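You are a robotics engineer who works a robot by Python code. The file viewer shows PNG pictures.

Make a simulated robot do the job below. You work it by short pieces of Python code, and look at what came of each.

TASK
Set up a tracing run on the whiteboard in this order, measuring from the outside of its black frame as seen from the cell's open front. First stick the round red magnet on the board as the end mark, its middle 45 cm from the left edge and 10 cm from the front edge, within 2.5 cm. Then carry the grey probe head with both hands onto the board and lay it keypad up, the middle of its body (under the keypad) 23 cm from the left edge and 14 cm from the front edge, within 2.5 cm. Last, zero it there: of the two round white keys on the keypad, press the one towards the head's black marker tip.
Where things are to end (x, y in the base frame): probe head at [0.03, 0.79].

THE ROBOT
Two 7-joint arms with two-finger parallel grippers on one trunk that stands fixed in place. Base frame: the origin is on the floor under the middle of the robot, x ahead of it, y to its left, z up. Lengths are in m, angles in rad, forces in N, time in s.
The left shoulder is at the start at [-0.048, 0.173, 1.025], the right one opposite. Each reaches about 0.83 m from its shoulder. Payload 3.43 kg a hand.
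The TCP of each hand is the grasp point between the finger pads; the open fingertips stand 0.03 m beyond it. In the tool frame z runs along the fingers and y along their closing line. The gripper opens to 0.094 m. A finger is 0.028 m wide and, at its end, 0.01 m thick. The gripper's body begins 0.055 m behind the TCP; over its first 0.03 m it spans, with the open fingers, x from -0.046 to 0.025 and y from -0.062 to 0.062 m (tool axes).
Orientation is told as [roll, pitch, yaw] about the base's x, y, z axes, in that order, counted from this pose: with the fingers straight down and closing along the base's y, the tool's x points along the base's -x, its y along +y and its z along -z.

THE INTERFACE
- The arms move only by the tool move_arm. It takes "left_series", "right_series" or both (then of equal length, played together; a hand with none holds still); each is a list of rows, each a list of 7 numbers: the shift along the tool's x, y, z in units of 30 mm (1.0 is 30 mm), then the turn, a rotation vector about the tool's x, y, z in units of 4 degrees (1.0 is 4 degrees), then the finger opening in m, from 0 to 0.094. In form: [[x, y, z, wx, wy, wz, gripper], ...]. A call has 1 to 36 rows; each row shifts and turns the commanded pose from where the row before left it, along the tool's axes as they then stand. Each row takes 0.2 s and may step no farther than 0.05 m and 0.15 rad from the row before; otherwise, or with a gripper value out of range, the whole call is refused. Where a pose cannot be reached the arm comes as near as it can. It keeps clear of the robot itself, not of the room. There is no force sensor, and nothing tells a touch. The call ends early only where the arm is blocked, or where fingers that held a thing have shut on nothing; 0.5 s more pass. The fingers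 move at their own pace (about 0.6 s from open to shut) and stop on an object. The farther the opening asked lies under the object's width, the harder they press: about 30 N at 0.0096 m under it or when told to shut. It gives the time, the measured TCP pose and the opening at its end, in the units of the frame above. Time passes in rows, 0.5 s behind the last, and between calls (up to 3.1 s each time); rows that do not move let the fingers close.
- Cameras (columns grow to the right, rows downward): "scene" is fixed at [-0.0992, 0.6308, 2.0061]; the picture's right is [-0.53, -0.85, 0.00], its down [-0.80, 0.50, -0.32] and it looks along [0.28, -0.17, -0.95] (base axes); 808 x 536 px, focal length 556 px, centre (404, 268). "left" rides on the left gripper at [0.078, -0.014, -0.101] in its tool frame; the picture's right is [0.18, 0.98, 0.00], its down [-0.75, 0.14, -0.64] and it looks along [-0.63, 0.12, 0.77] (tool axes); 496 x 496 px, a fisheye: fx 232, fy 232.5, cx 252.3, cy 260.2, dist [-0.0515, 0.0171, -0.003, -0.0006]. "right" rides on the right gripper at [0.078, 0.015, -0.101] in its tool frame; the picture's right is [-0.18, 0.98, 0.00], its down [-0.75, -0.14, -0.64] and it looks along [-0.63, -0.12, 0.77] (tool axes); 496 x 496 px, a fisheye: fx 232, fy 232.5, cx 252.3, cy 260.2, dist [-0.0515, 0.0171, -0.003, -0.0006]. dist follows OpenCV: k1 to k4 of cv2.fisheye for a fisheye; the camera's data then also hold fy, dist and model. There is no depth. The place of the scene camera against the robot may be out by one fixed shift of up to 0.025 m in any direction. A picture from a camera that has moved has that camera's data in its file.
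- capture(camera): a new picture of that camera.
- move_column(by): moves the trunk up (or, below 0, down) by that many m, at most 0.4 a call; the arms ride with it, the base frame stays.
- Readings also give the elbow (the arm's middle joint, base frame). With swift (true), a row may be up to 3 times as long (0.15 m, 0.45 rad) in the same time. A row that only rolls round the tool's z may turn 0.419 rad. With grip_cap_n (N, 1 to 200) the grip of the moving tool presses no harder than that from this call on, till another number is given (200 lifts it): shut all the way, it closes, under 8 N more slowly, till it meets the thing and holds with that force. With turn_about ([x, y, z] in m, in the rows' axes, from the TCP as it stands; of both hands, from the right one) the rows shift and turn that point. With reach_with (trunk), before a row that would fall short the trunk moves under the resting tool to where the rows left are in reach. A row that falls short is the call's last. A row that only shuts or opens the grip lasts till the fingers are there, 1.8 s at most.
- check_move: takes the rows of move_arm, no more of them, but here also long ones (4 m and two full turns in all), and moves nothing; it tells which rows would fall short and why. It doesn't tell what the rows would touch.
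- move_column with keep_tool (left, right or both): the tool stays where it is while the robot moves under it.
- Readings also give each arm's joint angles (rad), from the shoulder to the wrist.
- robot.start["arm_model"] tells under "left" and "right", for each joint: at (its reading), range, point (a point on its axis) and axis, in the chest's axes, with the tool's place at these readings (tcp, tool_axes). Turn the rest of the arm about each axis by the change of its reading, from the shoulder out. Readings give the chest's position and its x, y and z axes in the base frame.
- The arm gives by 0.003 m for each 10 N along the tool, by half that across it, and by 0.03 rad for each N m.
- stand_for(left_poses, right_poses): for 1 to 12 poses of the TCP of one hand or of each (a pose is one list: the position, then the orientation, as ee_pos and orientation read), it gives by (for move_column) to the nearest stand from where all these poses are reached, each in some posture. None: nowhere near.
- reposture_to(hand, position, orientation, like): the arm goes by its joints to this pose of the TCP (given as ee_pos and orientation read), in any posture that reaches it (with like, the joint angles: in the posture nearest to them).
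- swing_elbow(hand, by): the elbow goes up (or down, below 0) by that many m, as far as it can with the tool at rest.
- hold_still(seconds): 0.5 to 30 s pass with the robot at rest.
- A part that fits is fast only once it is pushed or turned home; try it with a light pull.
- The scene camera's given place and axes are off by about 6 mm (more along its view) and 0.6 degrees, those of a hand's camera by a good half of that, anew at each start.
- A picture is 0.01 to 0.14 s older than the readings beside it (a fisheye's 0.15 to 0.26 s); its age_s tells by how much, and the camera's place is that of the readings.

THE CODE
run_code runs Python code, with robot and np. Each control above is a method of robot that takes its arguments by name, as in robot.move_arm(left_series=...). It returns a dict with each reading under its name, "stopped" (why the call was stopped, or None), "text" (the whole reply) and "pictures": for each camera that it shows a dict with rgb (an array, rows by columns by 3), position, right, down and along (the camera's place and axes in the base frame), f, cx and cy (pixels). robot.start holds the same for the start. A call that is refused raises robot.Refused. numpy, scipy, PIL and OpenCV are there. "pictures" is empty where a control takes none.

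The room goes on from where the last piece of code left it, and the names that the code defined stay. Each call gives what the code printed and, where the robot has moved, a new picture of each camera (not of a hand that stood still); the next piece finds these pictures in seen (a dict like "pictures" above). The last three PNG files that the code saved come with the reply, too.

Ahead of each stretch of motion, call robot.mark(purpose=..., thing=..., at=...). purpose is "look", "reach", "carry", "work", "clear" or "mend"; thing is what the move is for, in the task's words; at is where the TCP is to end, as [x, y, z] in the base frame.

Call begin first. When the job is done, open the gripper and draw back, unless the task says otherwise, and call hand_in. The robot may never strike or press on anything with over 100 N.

Request:
begin()

```text
The code runs in /workdir/runs/start0.
t: 0.0
left_ee_pos: [0.2429, 0.2704, 1.286]
left_orientation: [0.0, -0.001, 0.002]
left_gripper_width: 0.0942
left_joint angles: [1.009, -0.243, 0.941, 1.162, -0.155, 1.965, -0.161]
left_elbow: [-0.0154, 0.224, 1.3434]
right_ee_pos: [0.2973, 0.0019, 1.2282]
right_orientation: [0.0, 0.0, 0.001]
right_gripper_width: 0.0941
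right_joint angles: [-0.869, 0.337, -0.059, 1.126, -0.321, 1.836, 0.73]
right_elbow: [0.084, -0.1726, 1.323]
trunk travel left (down, up): [-0.3, 0.036]
chest position: [-0.0768, -0.0001, 1.0288]
chest axes: [[0.9924, 0.0, -0.1231], [0.0, 1.0, 0.0], [0.1231, 0.0, 0.9924]]
at 0 s; pictures: scene, right, left
```

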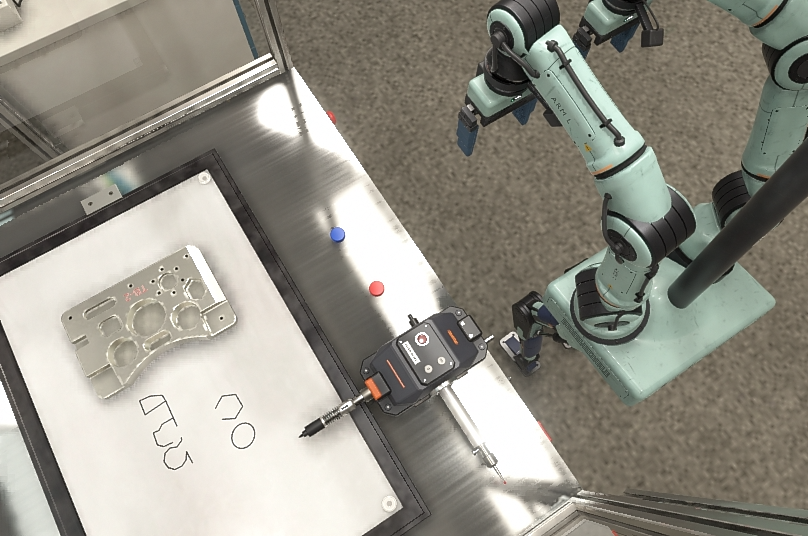

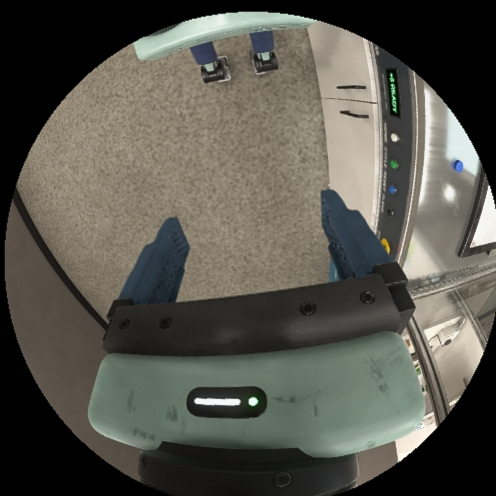

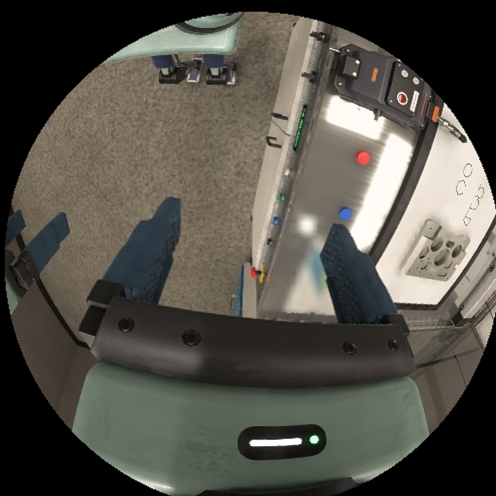

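```python
from PIL import Image
import cv2, json
S=robot.start
print(S.keys())
print(S['text'])
print(S['arm_model'])
for k,p in S['pictures'].items():
    print(k,{a:(b if a!='rgb' else b.shape) for a,b in p.items()})
def crop(p,box,s,name):
    im=Image.fromarray(p['rgb']).crop(box)
    im=im.resize((int(im.width*s),int(im.height*s)),Image.BICUBIC)
    im.save(name)
P0=S['pictures']
crop(P0['scene'],(280,260,560,510),4,'a.png')
crop(P0['left'],(290,10,496,240),4.5,'b.png')
crop(P0['scene'],(0,0,808,536),2,'c.png')
```

```text
dict_keys(['stopped', 'text', 't', 'left_ee_pos', 'left_orientation', 'left_gripper_width', 'left_joint angles', 'left_elbow', 'right_ee_pos', 'right_orientation', 'right_gripper_width', 'right_joint angles', 'right_elbow', 'trunk travel left (down, up)', 'chest position', 'chest axes', 'pictures', 'arm_model'])
t: 0.0
left_ee_pos: [0.2429, 0.2704, 1.286]
left_orientation: [0.0, -0.001, 0.002]
left_gripper_width: 0.0942
left_joint angles: [1.009, -0.243, 0.941, 1.162, -0.155, 1.965, -0.161]
left_elbow: [-0.0154, 0.224, 1.3434]
right_ee_pos: [0.2973, 0.0019, 1.2282]
right_orientation: [0.0, 0.0, 0.001]
right_gripper_width: 0.0941
right_joint angles: [-0.869, 0.337, -0.059, 1.126, -0.321, 1.836, 0.73]
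right_elbow: [0.084, -0.1726, 1.323]
trunk travel left (down, up): [-0.3, 0.036]
chest position: [-0.0768, -0.0001, 1.0288]
chest axes: [[0.9924, 0.0, -0.1231], [0.0, 1.0, 0.0], [0.1231, 0.0, 0.9924]]
{'left': {'at': [1.0095, -0.2419, 0.94038, 1.16274, -0.15464, 1.96507, -0.16092], 'range': [[-2.25147, 2.25147], [-1.46608, 2.05949], [-2.56563, 2.56563], [0.03491, 2.56563], [-2.86234, 2.86234], [-2.00713, 2.00713], [-3.00197, 3.00197]], 'point': [[0.03, 0.1192, -0.1485], [0.03, 0.1734, 0.0], [0.0177, 0.1872, 0.0949], [0.024, 0.2229, 0.3205], [0.0875, 0.2402, 0.3979], [0.2609, 0.2702, 0.4979], [0.2695, 0.2702, 0.4284]], 'axis': [[0.0, 0.3429, 0.9394], [-0.8466, 0.5, -0.1825], [0.1275, -0.1425, -0.9816], [-0.0816, 0.9848, -0.1535], [-0.8568, -0.1481, -0.494], [-0.1591, 0.9871, -0.0198], [-0.1238, 0.0, 0.9923]], 'slides': [False, False, False, False, False, False, False], 'tcp': [0.2863, 0.2702, 0.2945], 'tool_axes': [[-0.9923, -0.0001, -0.1238], [-0.0001, 1.0, 0.0], [0.1238, 0.0, -0.9923]]}, 'right': {'at': [-0.86848, 0.33737, -0.05917, 1.12539, -0.32184, 1.83678, 0.72902], 'range': [[-2.25147, 2.25147], [-1.46608, 2.05949], [-2.56563, 2.56563], [0.03491, 2.56563], [-2.86234, 2.86234], [-2.00713, 2.00713], [-3.00197, 3.00197]], 'point': [[0.03, -0.1192, -0.1485], [0.03, -0.1734, 0.0], [0.0507, -0.1818, 0.0941], [0.1221, -0.1745, 0.311], [0.1839, -0.1276, 0.3766], [0.3219, 0.0024, 0.4474], [0.3306, 0.0024, 0.378]], 'axis': [[0.0, 0.3429, -0.9394], [-0.7634, 0.6068, 0.2215], [0.2138, -0.0862, 0.9731], [-0.726, 0.6524, 0.2173], [0.682, 0.6423, 0.3498], [-0.6607, 0.7461, -0.0821], [0.1234, 0.0001, -0.9924]], 'slides': [False, False, False, False, False, False, False], 'tcp': [0.3472, 0.0024, 0.244], 'tool_axes': [[-0.9924, 0.0005, -0.1234], [0.0005, 1.0, 0.0002], [0.1234, 0.0001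, -0.9924]]}}
scene {'position': array([-0.0992,  0.6308,  2.0061]), 'right': array([-0.528 , -0.8493,  0.    ]), 'down': array([-0.8032,  0.4993, -0.3249]), 'along': array([ 0.2759, -0.1715, -0.9458]), 'f': 555.6, 'cx': 404.0, 'cy': 268.0, 'age_s': 0.078, 'rgb': (536, 808, 3)}
right {'position': array([0.2199, 0.0165, 1.3312]), 'right': array([ 1.837e-01,  9.830e-01, -8.000e-04]), 'down': array([ 0.7538, -0.1403,  0.6419]), 'along': array([ 0.6308, -0.1185, -0.7668]), 'f': 232.0, 'cx': 252.3, 'cy': 260.2, 'fy': 232.5, 'dist': array([-0.0515,  0.0171, -0.003 , -0.0006]), 'model': 'fisheye', 'age_s': 0.185, 'rgb': (496, 496, 3)}
left {'position': array([0.1652, 0.256 , 1.3864]), 'right': array([-1.842e-01,  9.829e-01, -2.000e-04]), 'down': array([0.7541, 0.1414, 0.6414]), 'along': array([ 0.6304,  0.118 , -0.7672]), 'f': 232.0, 'cx': 252.3, 'cy': 260.2, 'fy': 232.5, 'dist': array([-0.0515,  0.0171, -0.003 , -0.0006]), 'model': 'fisheye', 'age_s': 0.204, 'rgb': (496, 496, 3)}
at 0 s; pictures: a.png, b.png, c.png
```

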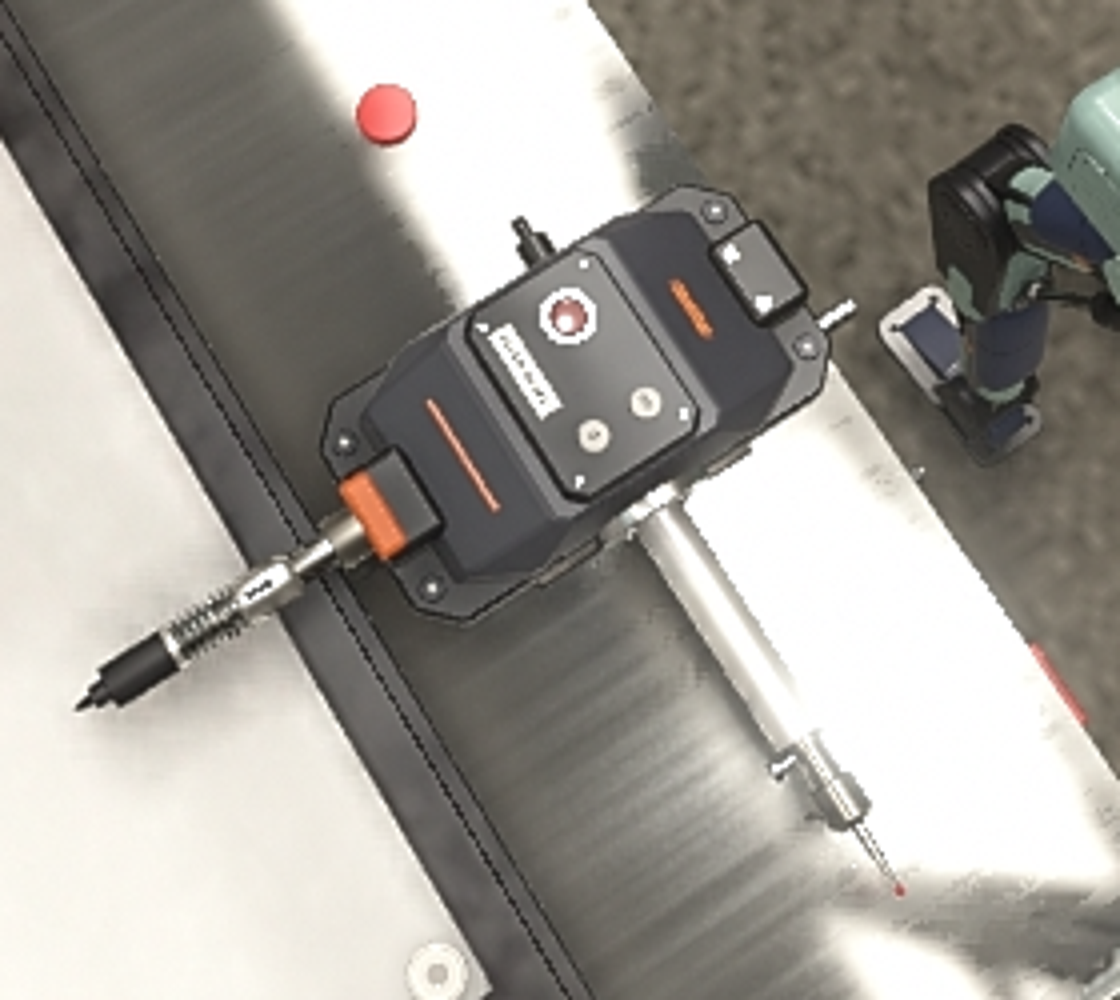

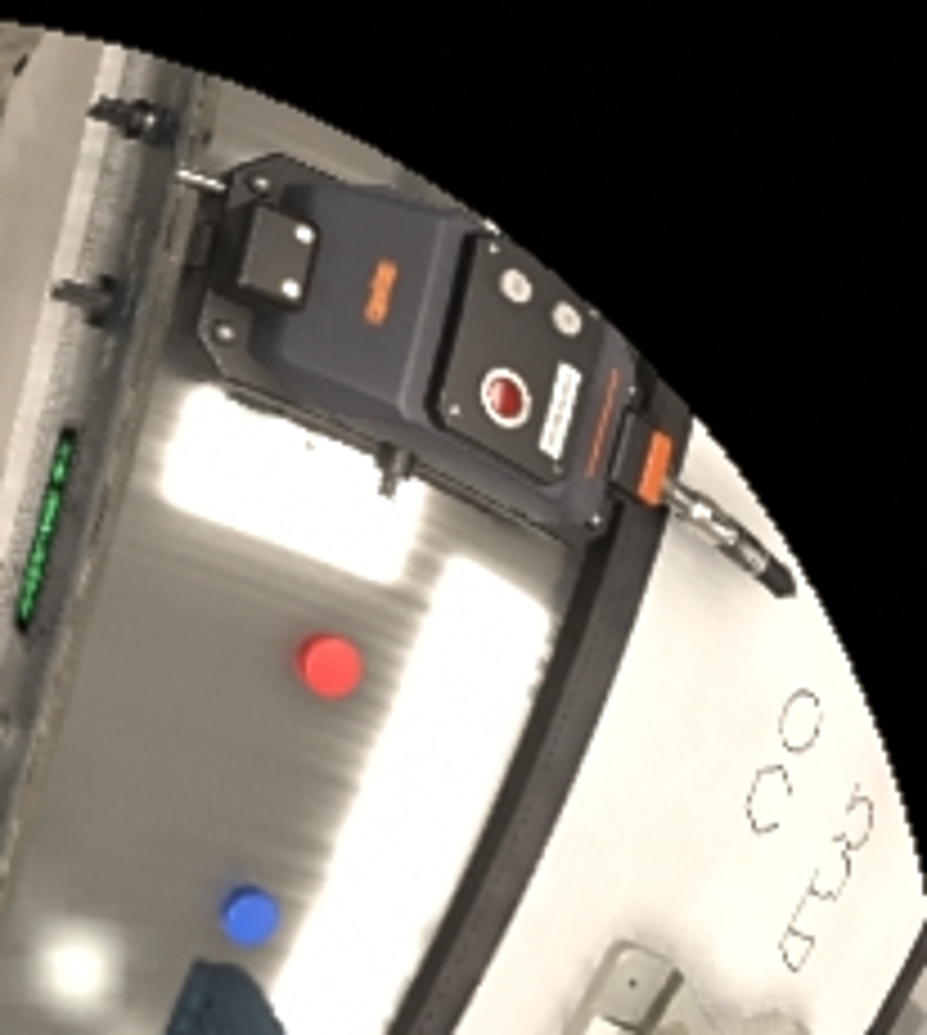

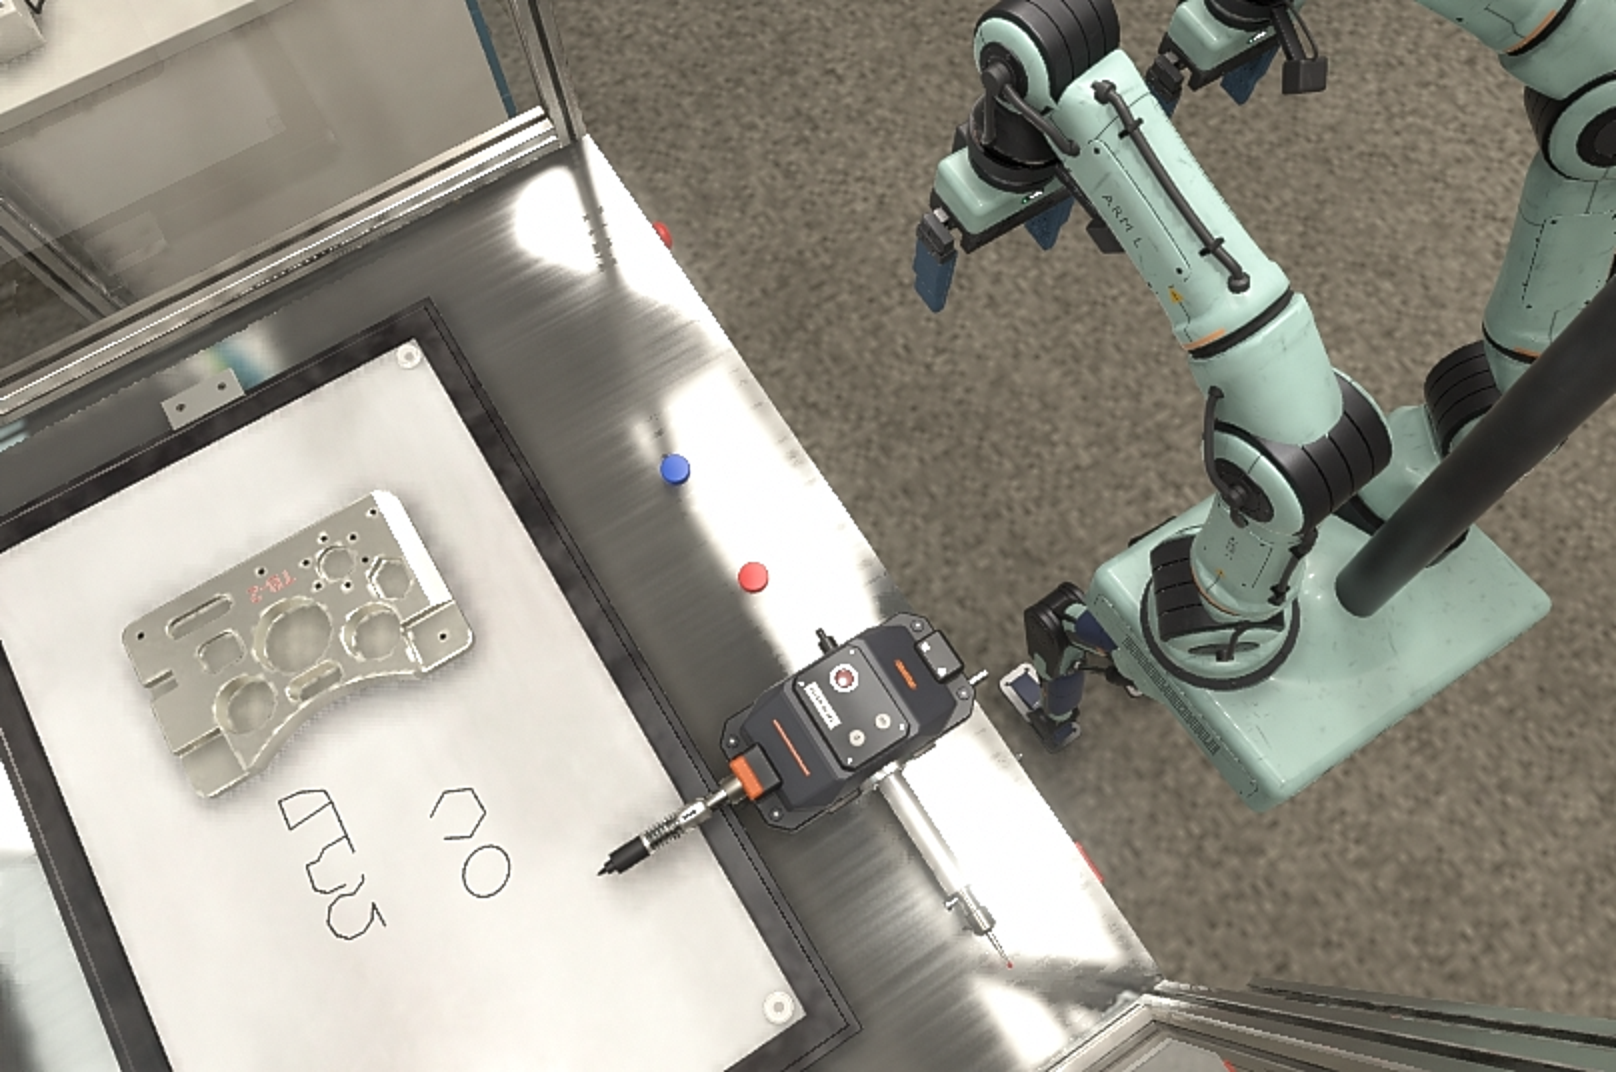

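```python
from scipy.spatial.transform import Rotation as Rot
from scipy.optimize import least_squares
np.set_printoptions(precision=4,suppress=True,linewidth=150)
def camR(p):
    R=np.stack([p['right'],p['down'],p['along']],1)
    U,_,Vt=np.linalg.svd(R); return U@Vt
def ray(p,u,v):
    if p.get('model')=='fisheye':
        K=np.array([[p['f'],0,p['cx']],[0,p['fy'],p['cy']],[0,0,1.]])
        x=(u-p['cx'])/p['f'];y=(v-p['cy'])/p['fy'];td=np.hypot(x,y);t=td;k=p['dist']
        for i in range(30):
            t=td/(1+k[0]*t**2+k[1]*t**4+k[2]*t**6+k[3]*t**8)
        d=np.array([np.sin(t)*x/td,np.sin(t)*y/td,np.cos(t)])
    else:
        d=np.array([(u-p['cx'])/p['f'],(v-p['cy'])/p['f'],1.]);d/=np.linalg.norm(d)
    return np.array(p['position']),camR(p)@d
def proj(p,X):
    X=np.asarray(X,float)
    c=(X-p['position'])@camR(p)
    if p.get('model')=='fisheye':
        r=np.hypot(c[...,0],c[...,1])+1e-12;t=np.arctan2(r,c[...,2]);k=p['dist']
        td=t*(1+k[0]*t**2+k[1]*t**4+k[2]*t**6+k[3]*t**8)
        return np.stack([p['cx']+p['f']*td*c[...,0]/r,p['cy']+p['fy']*td*c[...,1]/r],-1)
    return np.stack([p['cx']+p['f']*c[...,0]/c[...,2],p['cy']+p['f']*c[...,1]/c[...,2]],-1)
def tri(obs):
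    A=np.zeros((3,3));b=np.zeros(3)
    for p,u,v in obs:
        o,d=ray(p,u,v);M=np.eye(3)-np.outer(d,d);A+=M;b+=M@o
    X=np.linalg.solve(A,b)
    return X,[np.round(proj(p,X)-[u,v],1).tolist() for p,u,v in obs]
def onz(p,u,v,z):
    o,d=ray(p,u,v);return o+d*(z-o[2])/d[2]
def ortho(p,x0,x1,y0,y1,z,s,name,grid=0.05):
    xs=np.arange(x0,x1,1/s);ys=np.arange(y1,y0,-1/s)
    X,Y=np.meshgrid(xs,ys);uv=proj(p,np.stack([X,Y,np.full_like(X,z)],-1)).astype(np.float32)
    im=cv2.remap(p['rgb'],uv[...,0],uv[...,1],cv2.INTER_CUBIC)
    if grid:
        ov=im.copy()
        for g in np.arange(np.ceil(x0/grid)*grid,x1,grid):
            c=int(round((g-x0)*s));cv2.line(ov,(c,0),(c,im.shape[0]),(0,255,255),1)
        for g in np.arange(np.ceil(y0/grid)*grid,y1,grid):
            c=int(round((y1-g)*s));cv2.line(ov,(0,c),(im.shape[1],c),(0,255,255),1)
        im=cv2.addWeighted(ov,0.35,im,0.65,0)
        for g in np.arange(np.ceil(x0/grid)*grid,x1,grid):
            c=int(round((g-x0)*s));cv2.putText(im,'%.2f'%g,(c+2,12),0,0.4,(255,0,255),1)
        for g in np.arange(np.ceil(y0/grid)*grid,y1,grid):
            c=int(round((y1-g)*s));cv2.putText(im,'%.2f'%g,(2,c-2),0,0.4,(255,0,255),1)
    Image.fromarray(im).save(name);return im
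sc,L0,R0=P0['scene'],P0['left'],P0['right']
A=lambda u,v:(sc,280+(u+.5)/4-.5,260+(v+.5)/4-.5)
B=lambda u,v:(L0,290+(u+.5)/4.5-.5,10+(v+.5)/4.5-.5)
for n,o in dict(red=[A(386,114),B(332,665)],blue=[(sc,337,234),B(250,914)],blueR=[(sc,337,234),B(250,914),(R0,458.5,165.5)],
  redbtn=[A(568,317),B(505,397)],k1=[A(593,435),B(566,318)],k2=[A(645,402),B(516,286)],tip=[A(78,708),B(793,595)],
  s1=[A(731,253),B(290,289)],s2=[A(764,302),B(303,233)],f1=[A(714,210),B(224,331)],f2=[A(806,346),B(260,183)],f3=[A(344,442),B(594,521)],
  orange=[A(371,516),B(657,467)],gland=[A(519,219),B(388,492)],pin=[A(853,306),B(180,176)],logo=[A(691,309),B(381,292)],
  ks1=[A(584,264),B(454,410)],ks2=[A(683,413),B(494,248)]).items():
    print(n,*tri(o))
```

```text
red [0.2126 0.5068 0.9272] [[-1.3, -1.3], [-0.0, -1.7]]
blue [0.356  0.5146 0.9277] [[-0.5, -0.9], [0.2, -0.9]]
blueR [0.3592 0.5154 0.9157] [[-0.9, 0.2], [-1.6, -2.1], [1.3, 1.4]]
redbtn [0.0618 0.4974 1.0146] [[-2.0, -1.1], [-0.5, -2.1]]
k1 [0.0107 0.5166 1.0152] [[-1.9, -1.0], [-0.5, -1.9]]
k2 [0.011  0.4892 1.0153] [[-2.1, -1.0], [-0.6, -2.1]]
tip [0.0366 0.773  0.9591] [[-1.7, -1.4], [-0.1, -1.5]]
s1 [0.053  0.4114 0.9789] [[-2.4, -1.0], [-0.9, -2.4]]
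s2 [0.025  0.4113 0.9785] [[-2.3, -0.9], [-1.0, -2.2]]
f1 [0.0786 0.3997 0.9505] [[-1.8, -0.8], [-0.7, -1.8]]
f2 [-0.0004  0.3997  0.9486] [[-2.1, -0.6], [-0.9, -1.8]]
f3 [0.0777 0.6105 0.9524] [[-1.9, -1.4], [-0.2, -2.0]]
orange [0.037  0.6174 0.9797] [[-1.6, -1.1], [-0.2, -1.6]]
gland [0.1217 0.4847 0.967 ] [[-1.5, -1.0], [-0.3, -1.7]]
pin [0.0062 0.3679 0.9371] [[-3.0, -0.8], [-1.4, -2.6]]
logo [0.0389 0.4443 0.9906] [[-2.3, -1.0], [-0.8, -2.3]]
ks1 [0.079  0.4776 1.0122] [[-1.9, -1.1], [-0.5, -2.1]]
ks2 [-0.0017  0.4773  1.0121] [[-2.2, -0.9], [-0.8, -2.2]]
at 0 s; pictures: none, as the robot has not moved
```

```python
ortho(sc,-0.45,0.85,0.25,1.3,0.915,1000,'a.png');
ortho(L0,-0.45,0.85,0.25,1.3,0.915,1000,'b.png');
crop(R0,(300,30,496,460),3,'c.png')
```

```text
at 0 s; pictures: a.png, b.png, c.png
```

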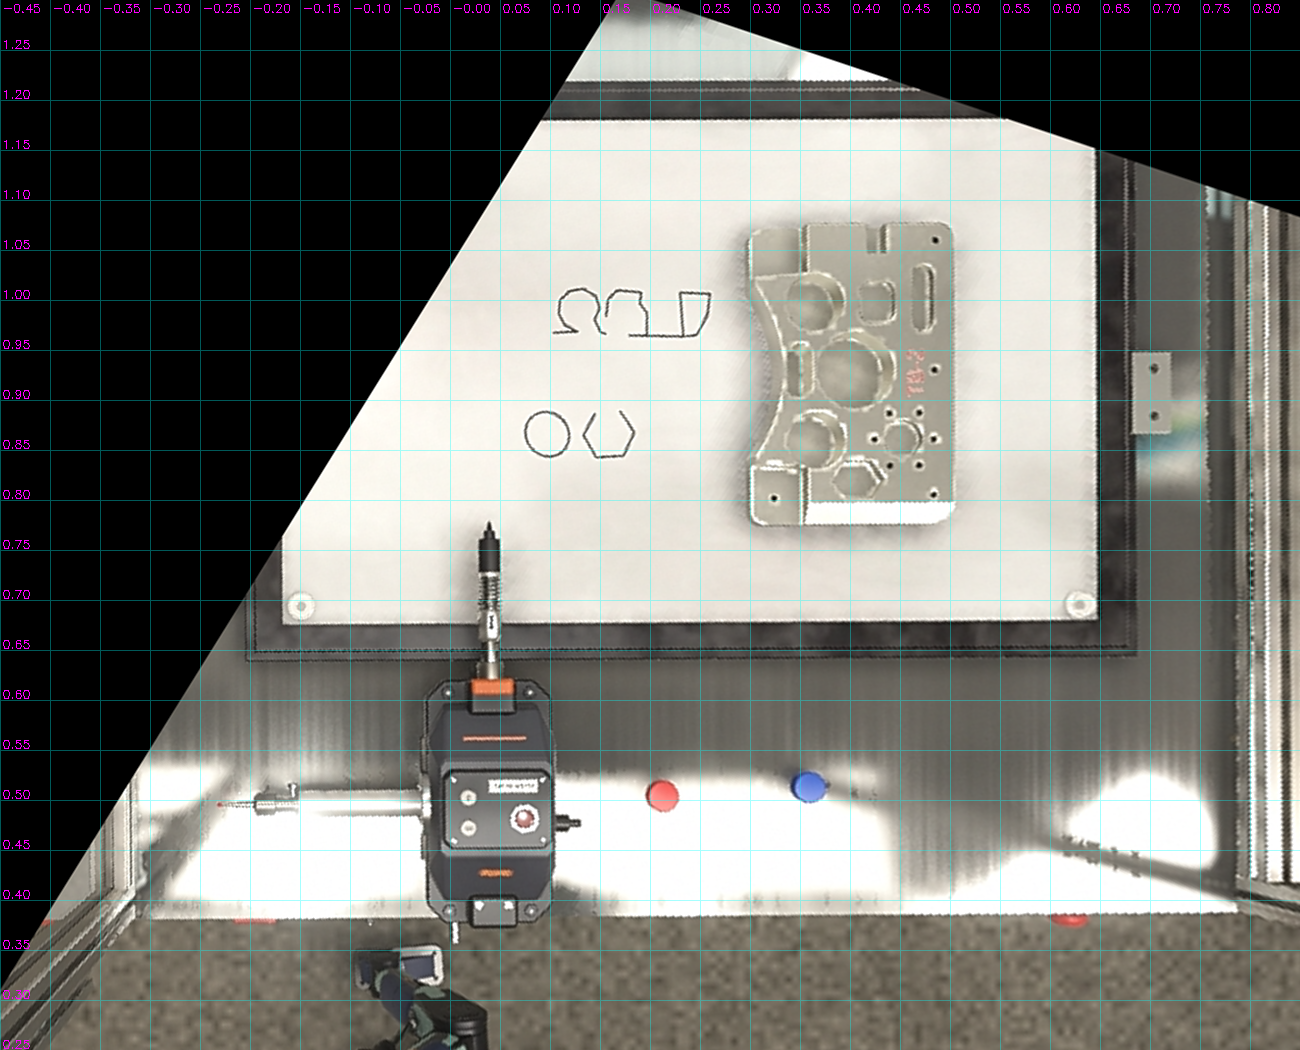

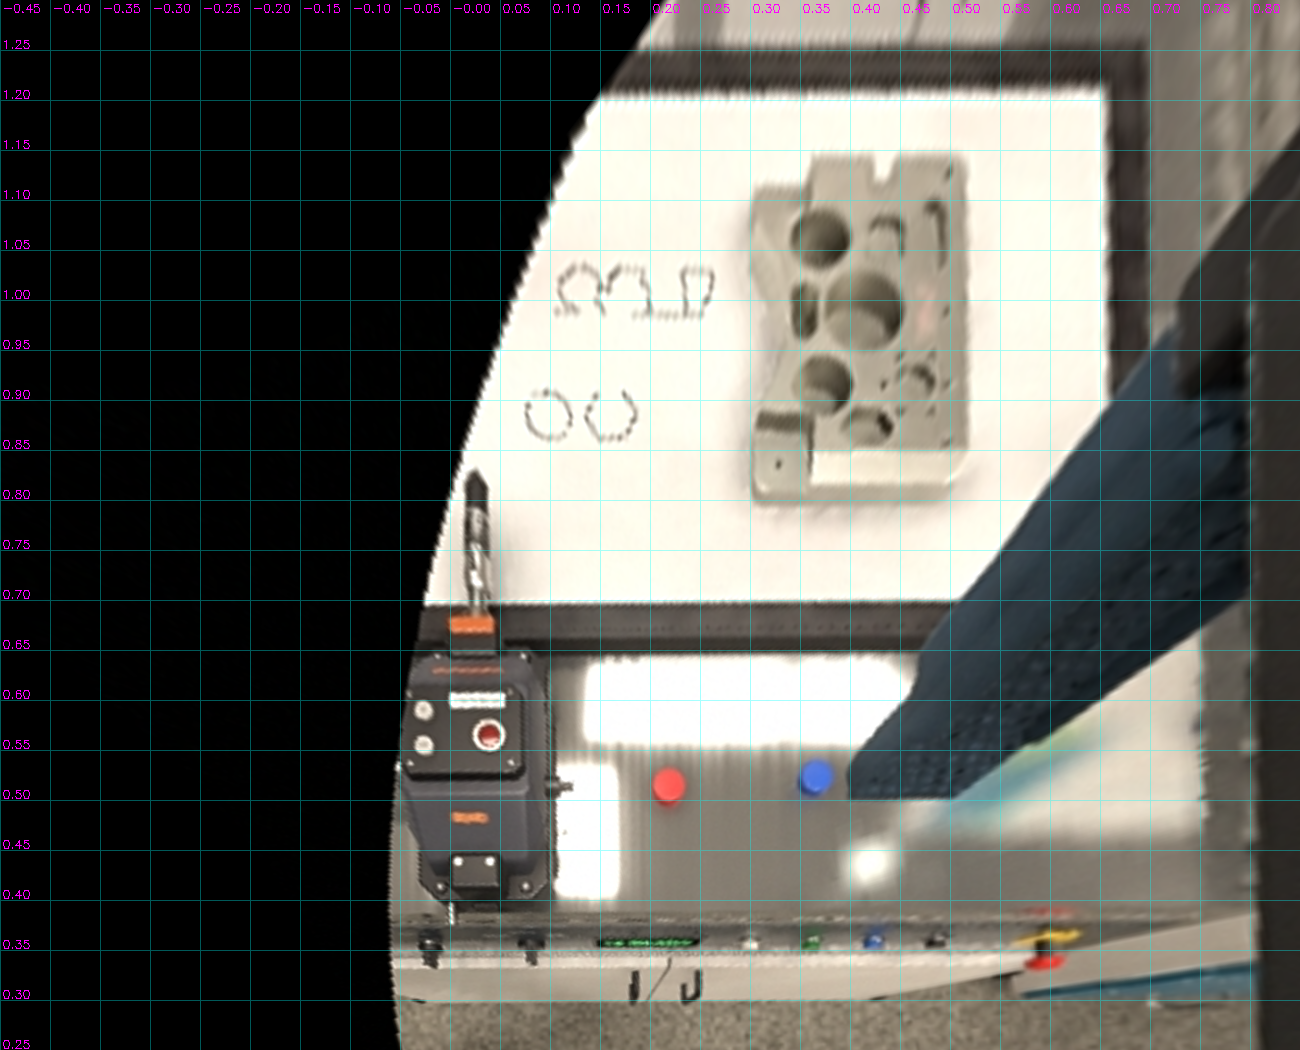

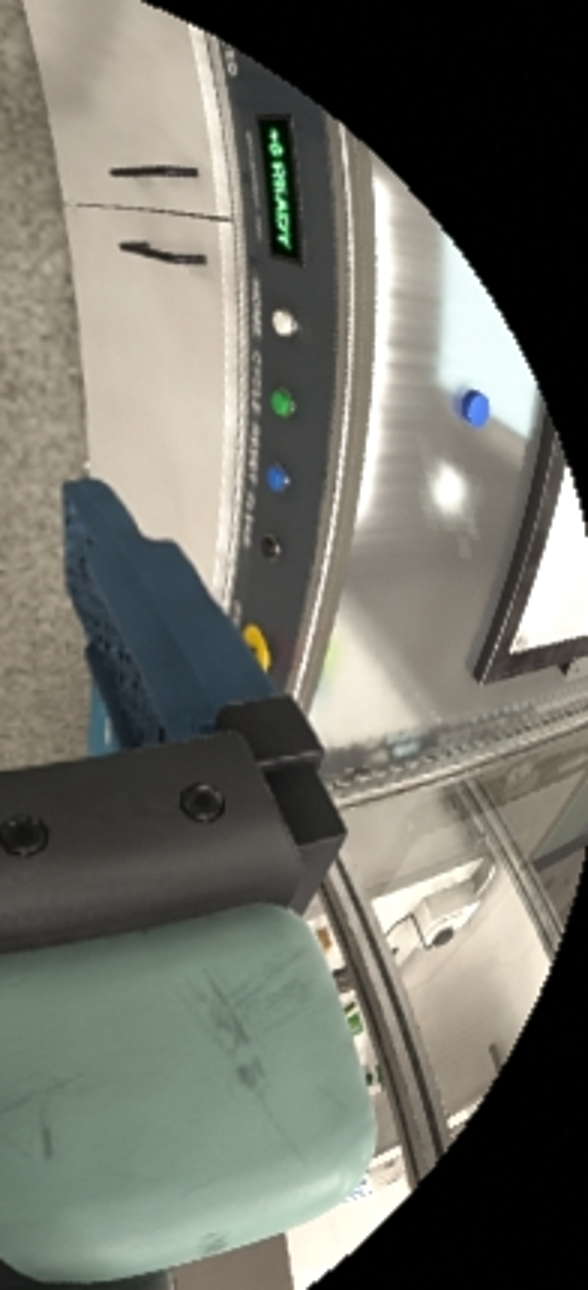

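```python
R_REF=np.diag([-1.,1,-1])
def rpy2R(o): return Rot.from_euler('xyz',o).as_matrix()@R_REF
def R2rpy(R): return Rot.from_matrix(R@R_REF.T).as_euler('xyz')
def toolR(z,y):
    z=np.array(z,float);z/=np.linalg.norm(z);y=np.array(y,float);y-=z*(y@z);y/=np.linalg.norm(y)
    return np.stack([np.cross(y,z),y,z],1)
def tilt(yaw,t):
    # heading yaw (deg), fingers leaning t deg from straight down toward the heading
    return Rot.from_euler('z',yaw,degrees=True).as_matrix()@Rot.from_euler('y',-t,degrees=True).as_matrix()@R_REF
print([a for a in dir(robot) if not a.startswith('_')])
import time
for pos,R in [([0.04,0.405,0.97],tilt(90,0)),([0.04,0.405,0.97],tilt(90,45)),([0.03,0.69,0.98],tilt(90,0)),([0.03,0.69,0.98],tilt(90,45)),([0.03,0.69,0.98],tilt(90,80)),([0.03,0.60,0.98],tilt(90,60)),([0.03,0.55,0.98],tilt(90,60))]:
    t0=time.time()
    try:
        r=robot.stand_for(right_poses=[list(pos)+R2rpy(R).tolist()])
        print(pos,R2rpy(R),r['text'],time.time()-t0)
    except Exception as e: print(e)
```

```text
['Refused', 'start']
[0.04, 0.405, 0.97] [0.     0.     1.5708] by: None 0.10733652114868164
[0.04, 0.405, 0.97] [ 0.     -0.7854  1.5708] by: 0.0 0.11351513862609863
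[0.03, 0.69, 0.98] [0.     0.     1.5708] by: None 0.12895798683166504
[0.03, 0.69, 0.98] [ 0.     -0.7854  1.5708] by: None 0.09998750686645508
[0.03, 0.69, 0.98] [ 0.     -1.3963  1.5708] by: None 0.12020325660705566
[0.03, 0.6, 0.98] [ 0.     -1.0472  1.5708] by: None 0.1066291332244873
[0.03, 0.55, 0.98] [ 0.     -1.0472  1.5708] by: 0.0 0.10607385635375977
at 0 s; pictures: scene
```

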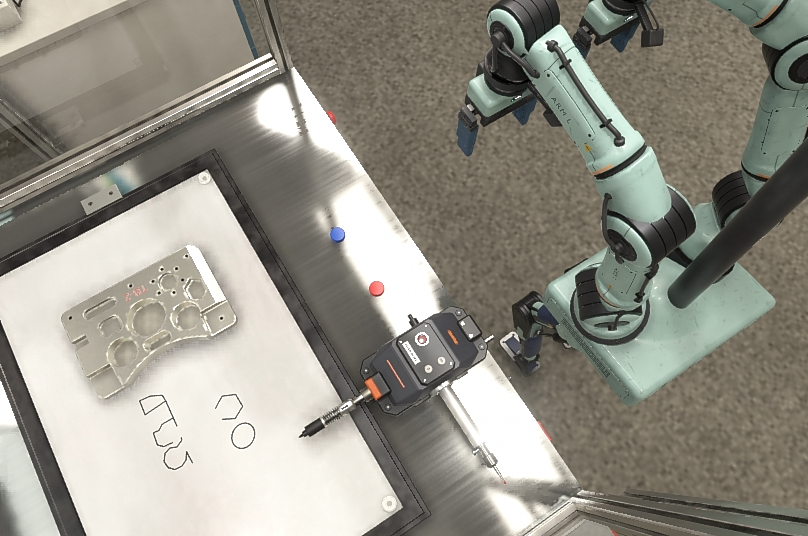

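```python
AM=S['arm_model']
def chest(r): return np.array(r['chest position']),np.array(r['chest axes']).T
CH=chest(S)
def fk(h,q,ch=None):
    ch=ch or CH
    m=AM[h];R=np.eye(3);t=np.zeros(3);pts=[];axs=[]
    for i in range(7):
        a=np.array(m['axis'][i]);a=a/np.linalg.norm(a);p=np.array(m['point'][i])
        pts.append(R@p+t);axs.append(R@a)
        Ri=Rot.from_rotvec(a*(q[i]-m['at'][i])).as_matrix()
        t=t+R@(p-Ri@p);R=R@Ri
    tcp=R@np.array(m['tcp'])+t;Rt=R@np.array(m['tool_axes']).T
    c,C=ch
    return c+C@tcp,C@Rt,np.array(pts)@C.T+c,np.array(axs)@C.T
im=cv2.resize(sc['rgb'],None,fx=2,fy=2,interpolation=cv2.INTER_CUBIC)
for h in ['left','right']:
    p,R,pts,ax=fk(h,S[h+'_joint angles']);print(p,R2rpy(R));print(pts)
    uv=proj(sc,np.vstack([pts,p]))*2+.5
    for a,b in zip(uv[:-1],uv[1:]): cv2.line(im,tuple(a.astype(int)),tuple(b.astype(int)),(255,0,0),1)
    for a in uv: cv2.circle(im,tuple(a.astype(int)),4,(255,255,0),-1)
    pe=np.array(S[h+'_ee_pos']);Re=rpy2R(S[h+'_orientation'])
    for s in (-1,1):
        a=proj(sc,pe+Re@[0,s*0.047,0.03])*2+.5;cv2.circle(im,tuple(a.astype(int)),3,(255,0,255),-1)
Image.fromarray(im).save('a.png')
def sf(h,p,R):
    r=robot.stand_for(**{h+'_poses':[list(map(float,p))+R2rpy(R).tolist()]});return r['by']
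for x in (-0.15,-0.05,0.03,0.1,0.2):
  for t in (30,45,60,75,90):
    best=None
    for y in np.arange(0.40,0.70,0.02):
        ok=[(yaw,sf('right',[x,y,0.98],tilt(yaw,t))) for yaw in (75,95,115)]
        ok=[o for o in ok if o[1] is not None]
        if ok: best=(round(y,2),ok)
        elif best: break
    print(x,t,best)
```

```text
[0.2435 0.2697 1.2863] [ 0.0013 -0.0023 -0.0007]
[[-0.0653  0.1191  0.8777]
 [-0.047   0.1733  1.0251]
 [-0.0476  0.187   1.1208]
 [-0.0137  0.2225  1.344 ]
 [ 0.0587  0.2397  1.4131]
 [ 0.243   0.2694  1.4913]
 [ 0.2431  0.2695  1.4213]]
[0.2976 0.0026 1.2283] [ 0.0012 -0.0004 -0.0006]
[[-0.0653 -0.1193  0.8777]
 [-0.047  -0.1735  1.0251]
 [-0.0149 -0.1819  1.116 ]
 [ 0.0825 -0.1746  1.3225]
 [ 0.1519 -0.1277  1.38  ]
 [ 0.2975  0.0024  1.4332]
 [ 0.2976  0.0025  1.3633]]
-0.15 30 (np.float64(0.44), [(95, 0.0)])
-0.15 45 (np.float64(0.48), [(95, 0.0)])
-0.15 60 (np.float64(0.5), [(75, 0.0), (95, 0.0)])
-0.15 75 (np.float64(0.52), [(75, 0.0), (95, -0.1), (115, -0.1)])
code5:32: UserWarning: Gimbal lock detected. Setting third angle to zero since it is not possible to uniquely determine all angles.
  ok=[(yaw,sf('right',[x,y,0.98],tilt(yaw,t))) for yaw in (75,95,115)]
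-0.15 90 (np.float64(0.58), [(115, -0.1)])
-0.05 30 (np.float64(0.4), [(75, 0.0)])
-0.05 45 (np.float64(0.52), [(115, 0.0)])
-0.05 60 (np.float64(0.58), [(95, 0.0)])
-0.05 75 (np.float64(0.6), [(95, -0.1)])
-0.05 90 (np.float64(0.6), [(95, 0.0)])
0.03 30 (np.float64(0.5), [(95, 0.0)])
0.03 45 (np.float64(0.54), [(95, 0.0)])
0.03 60 (np.float64(0.58), [(75, 0.0), (95, 0.0)])
0.03 75 (np.float64(0.6), [(75, 0.0), (95, 0.0)])
0.03 90 (np.float64(0.6), [(75, 0.0), (95, 0.0)])
0.1 30 (np.float64(0.48), [(75, 0.0), (95, 0.0)])
0.1 45 (np.float64(0.54), [(75, 0.0)])
0.1 60 (np.float64(0.56), [(75, 0.0), (95, 0.0)])
0.1 75 (np.float64(0.6), [(75, 0.0)])
0.1 90 (np.float64(0.6), [(75, 0.0)])
0.2 30 (np.float64(0.44), [(75, 0.0), (95, 0.0)])
0.2 45 (np.float64(0.5), [(75, 0.0)])
0.2 60 (np.float64(0.54), [(75, 0.0)])
0.2 75 (np.float64(0.56), [(75, 0.0)])
0.2 90 (np.float64(0.58), [(75, 0.0)])
at 0 s; pictures: scene, a.png
```

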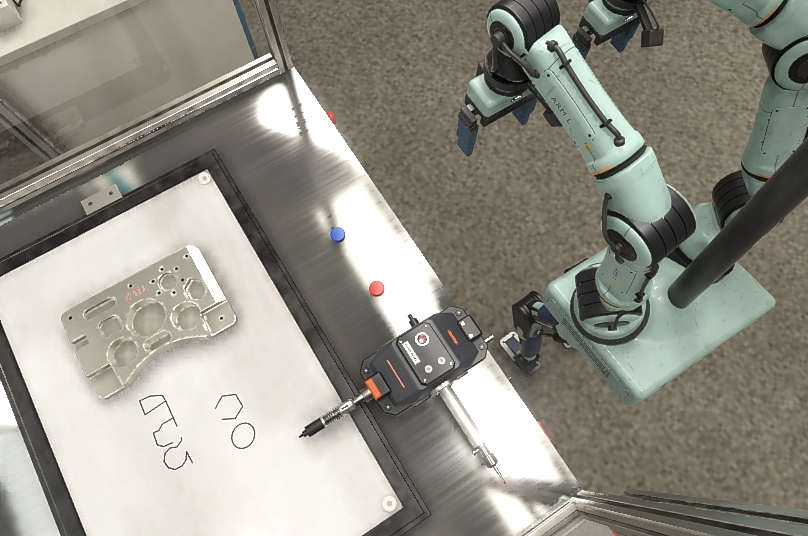

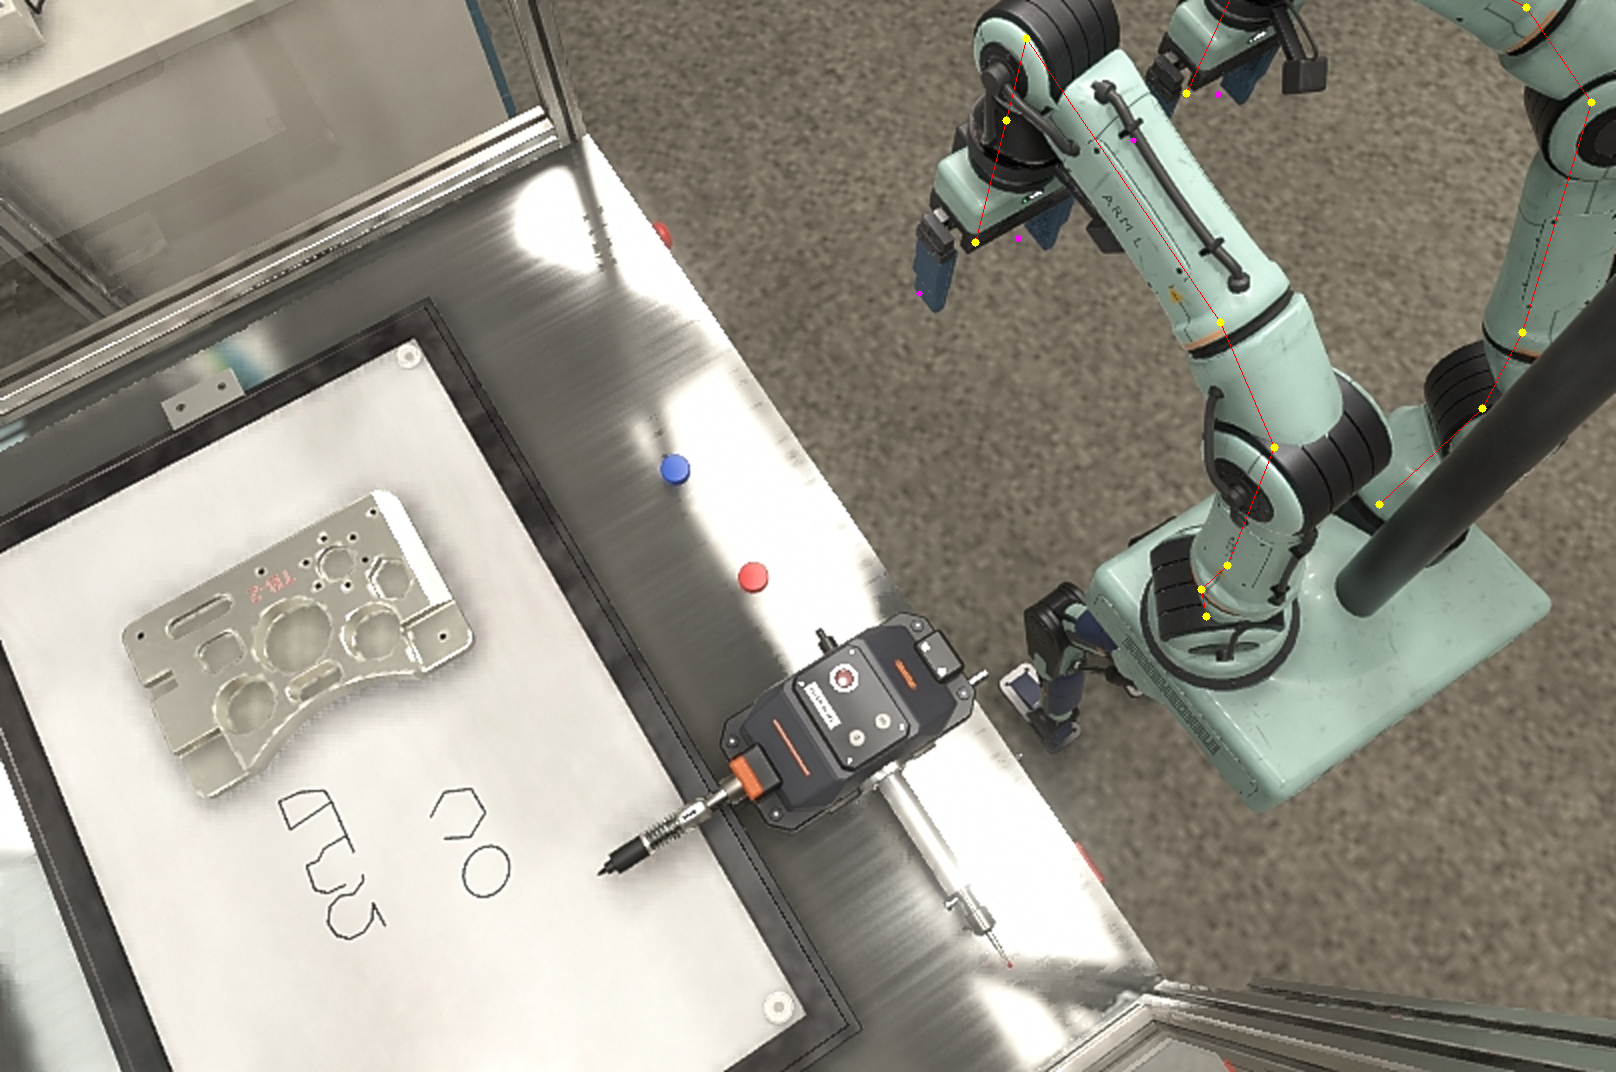

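```python
import warnings;warnings.filterwarnings('ignore')
def rows_from(p,R,poses):
    rows=[]
    for (p2,R2,g) in poses:
        p2=np.array(p2,float)
        d=R.T@(p2-p)/0.03;w=np.degrees(Rot.from_matrix(R.T@R2).as_rotvec())/4
        rows.append([*map(float,d),*map(float,w),float(g)]);p,R=p2,R2
    return rows
def pose(r,h): return np.array(r[h+'_ee_pos']),rpy2R(r[h+'_orientation'])
FL=np.diag([-1.,-1,1])
pl,Rl=pose(S,'left');pr,Rr=pose(S,'right')
for flip in (0,1):
  for t in (70,80):
    RR=tilt(90,t)@(FL if flip else np.eye(3))
    Rm=tilt(70,40)@Rot.from_euler('z',90 if flip else 30,degrees=True).as_matrix()
    RL=tilt(90,30)
    Lp=[([0.1,0.5,1.15],tilt(60,10),.09),([-0.06,0.5,1.1],RL,.09),([-0.06,0.5,0.97],RL,.09)]
    Rp=[([0.25,0.2,1.12],Rm,.09),([0.06,0.33,1.02],RR,.09),([0.04,0.38,0.97],RR,.09)]
    for dy in (0.05,0.1,0.15,0.18,0.2,0.21,0.22,0.23,0.24,0.25,0.26,0.27):
        Lp.append(([-0.06,0.5+dy,1.0],RL,.03));Rp.append(([0.04,0.38+dy,1.0],RR,.04))
    r=robot.check_move(left_series=rows_from(pl,Rl,Lp),right_series=rows_from(pr,Rr,Rp))
    print(flip,t,r['text']);print()
print(r.keys())
```

```text
0 70 left hand would fall short: row 3 (row 3: the arm would meet the other arm; short by 0.034 m and 0.0 rad; another posture of the arm reaches the last pose; with reach_with the robot looks for a place from which the rows are in reach)
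right hand would fall short: row 3, 14, 15 (row 3: the arm would meet the other arm; short by 0.05 m and 0.0 rad; no clear posture reaches the last pose from here; with reach_with the robot looks for a place from which the rows are in reach)

0 80 left hand would fall short: row 3, 4 (row 3: the arm would meet the other arm; short by 0.01 m and 0.0 rad; another posture of the arm reaches the last pose; with reach_with the robot looks for a place from which the rows are in reach)
right hand would fall short: row 3, 4, 15 (row 3: the arm would meet the other arm; short by 0.045 m and 0.0 rad; no clear posture reaches the last pose from here; with reach_with the robot looks for a place from which the rows are in reach)

1 70 left hand would fall short: row 3 (row 3: the arm would meet the other arm; short by 0.032 m and 0.0 rad; another posture of the arm reaches the last pose; with reach_with the robot looks for a place from which the rows are in reach)
right hand would fall short: row 3, 13, 14, 15 (row 3: the arm would meet the other arm; short by 0.057 m and 0.0 rad; no clear posture reaches the last pose from here; with reach_with the robot looks for a place from which the rows are in reach)

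1 80 left hand would fall short: row 3 (row 3: the arm would meet the other arm; short by 0.011 m and 0.0 rad; another posture of the arm reaches the last pose; with reach_with the robot looks for a place from which the rows are in reach)
right hand would fall short: row 3, 4, 5, 6, 7, 8, 9, 10, 11, 12, 13, 14, 15 (row 3: the arm would meet the other arm; short by 0.046 m and 0.0 rad; no clear posture reaches the last pose from here; with reach_with the robot looks for a place from which the rows are in reach)

dict_keys(['stopped', 'text', 'left hand would fall short', 'right hand would fall short', 'pictures'])
at 0 s; pictures: scene
```

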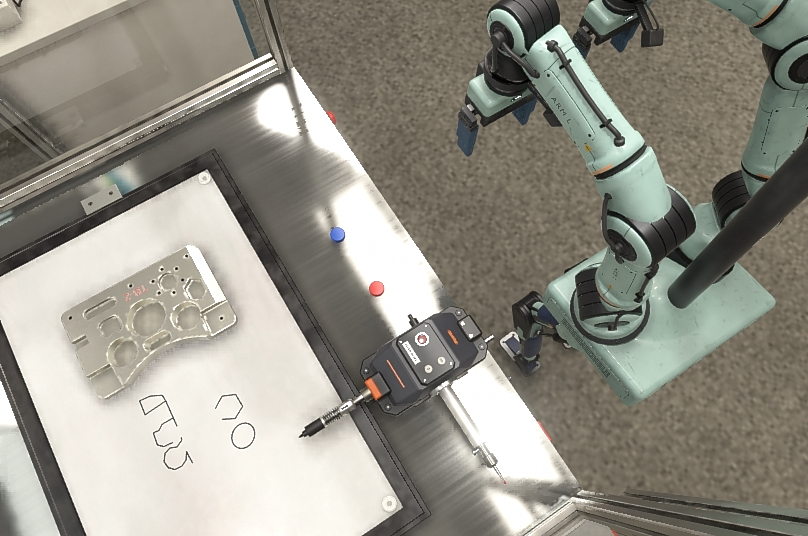

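```python
def avgcap(cam,n=6):
    ps=[robot.capture(camera=cam)['pictures'][cam] for i in range(n)]
    p=dict(ps[-1]);p['rgb']=np.round(np.mean([q['rgb'].astype(float) for q in ps],0)).astype(np.uint8)
    for k in ('position','right','down','along'): p[k]=np.mean([q[k] for q in ps],0)
    return p
sc0=avgcap('scene');L0=avgcap('left');R0=avgcap('right')
crop(sc0,(440,0,690,170),5,'a.png')
crop(L0,(0,170,420,340),3.5,'b.png')
crop(sc0,(490,150,808,430),4,'c.png')
```

```text
at 0 s; pictures: a.png, b.png, c.png
```

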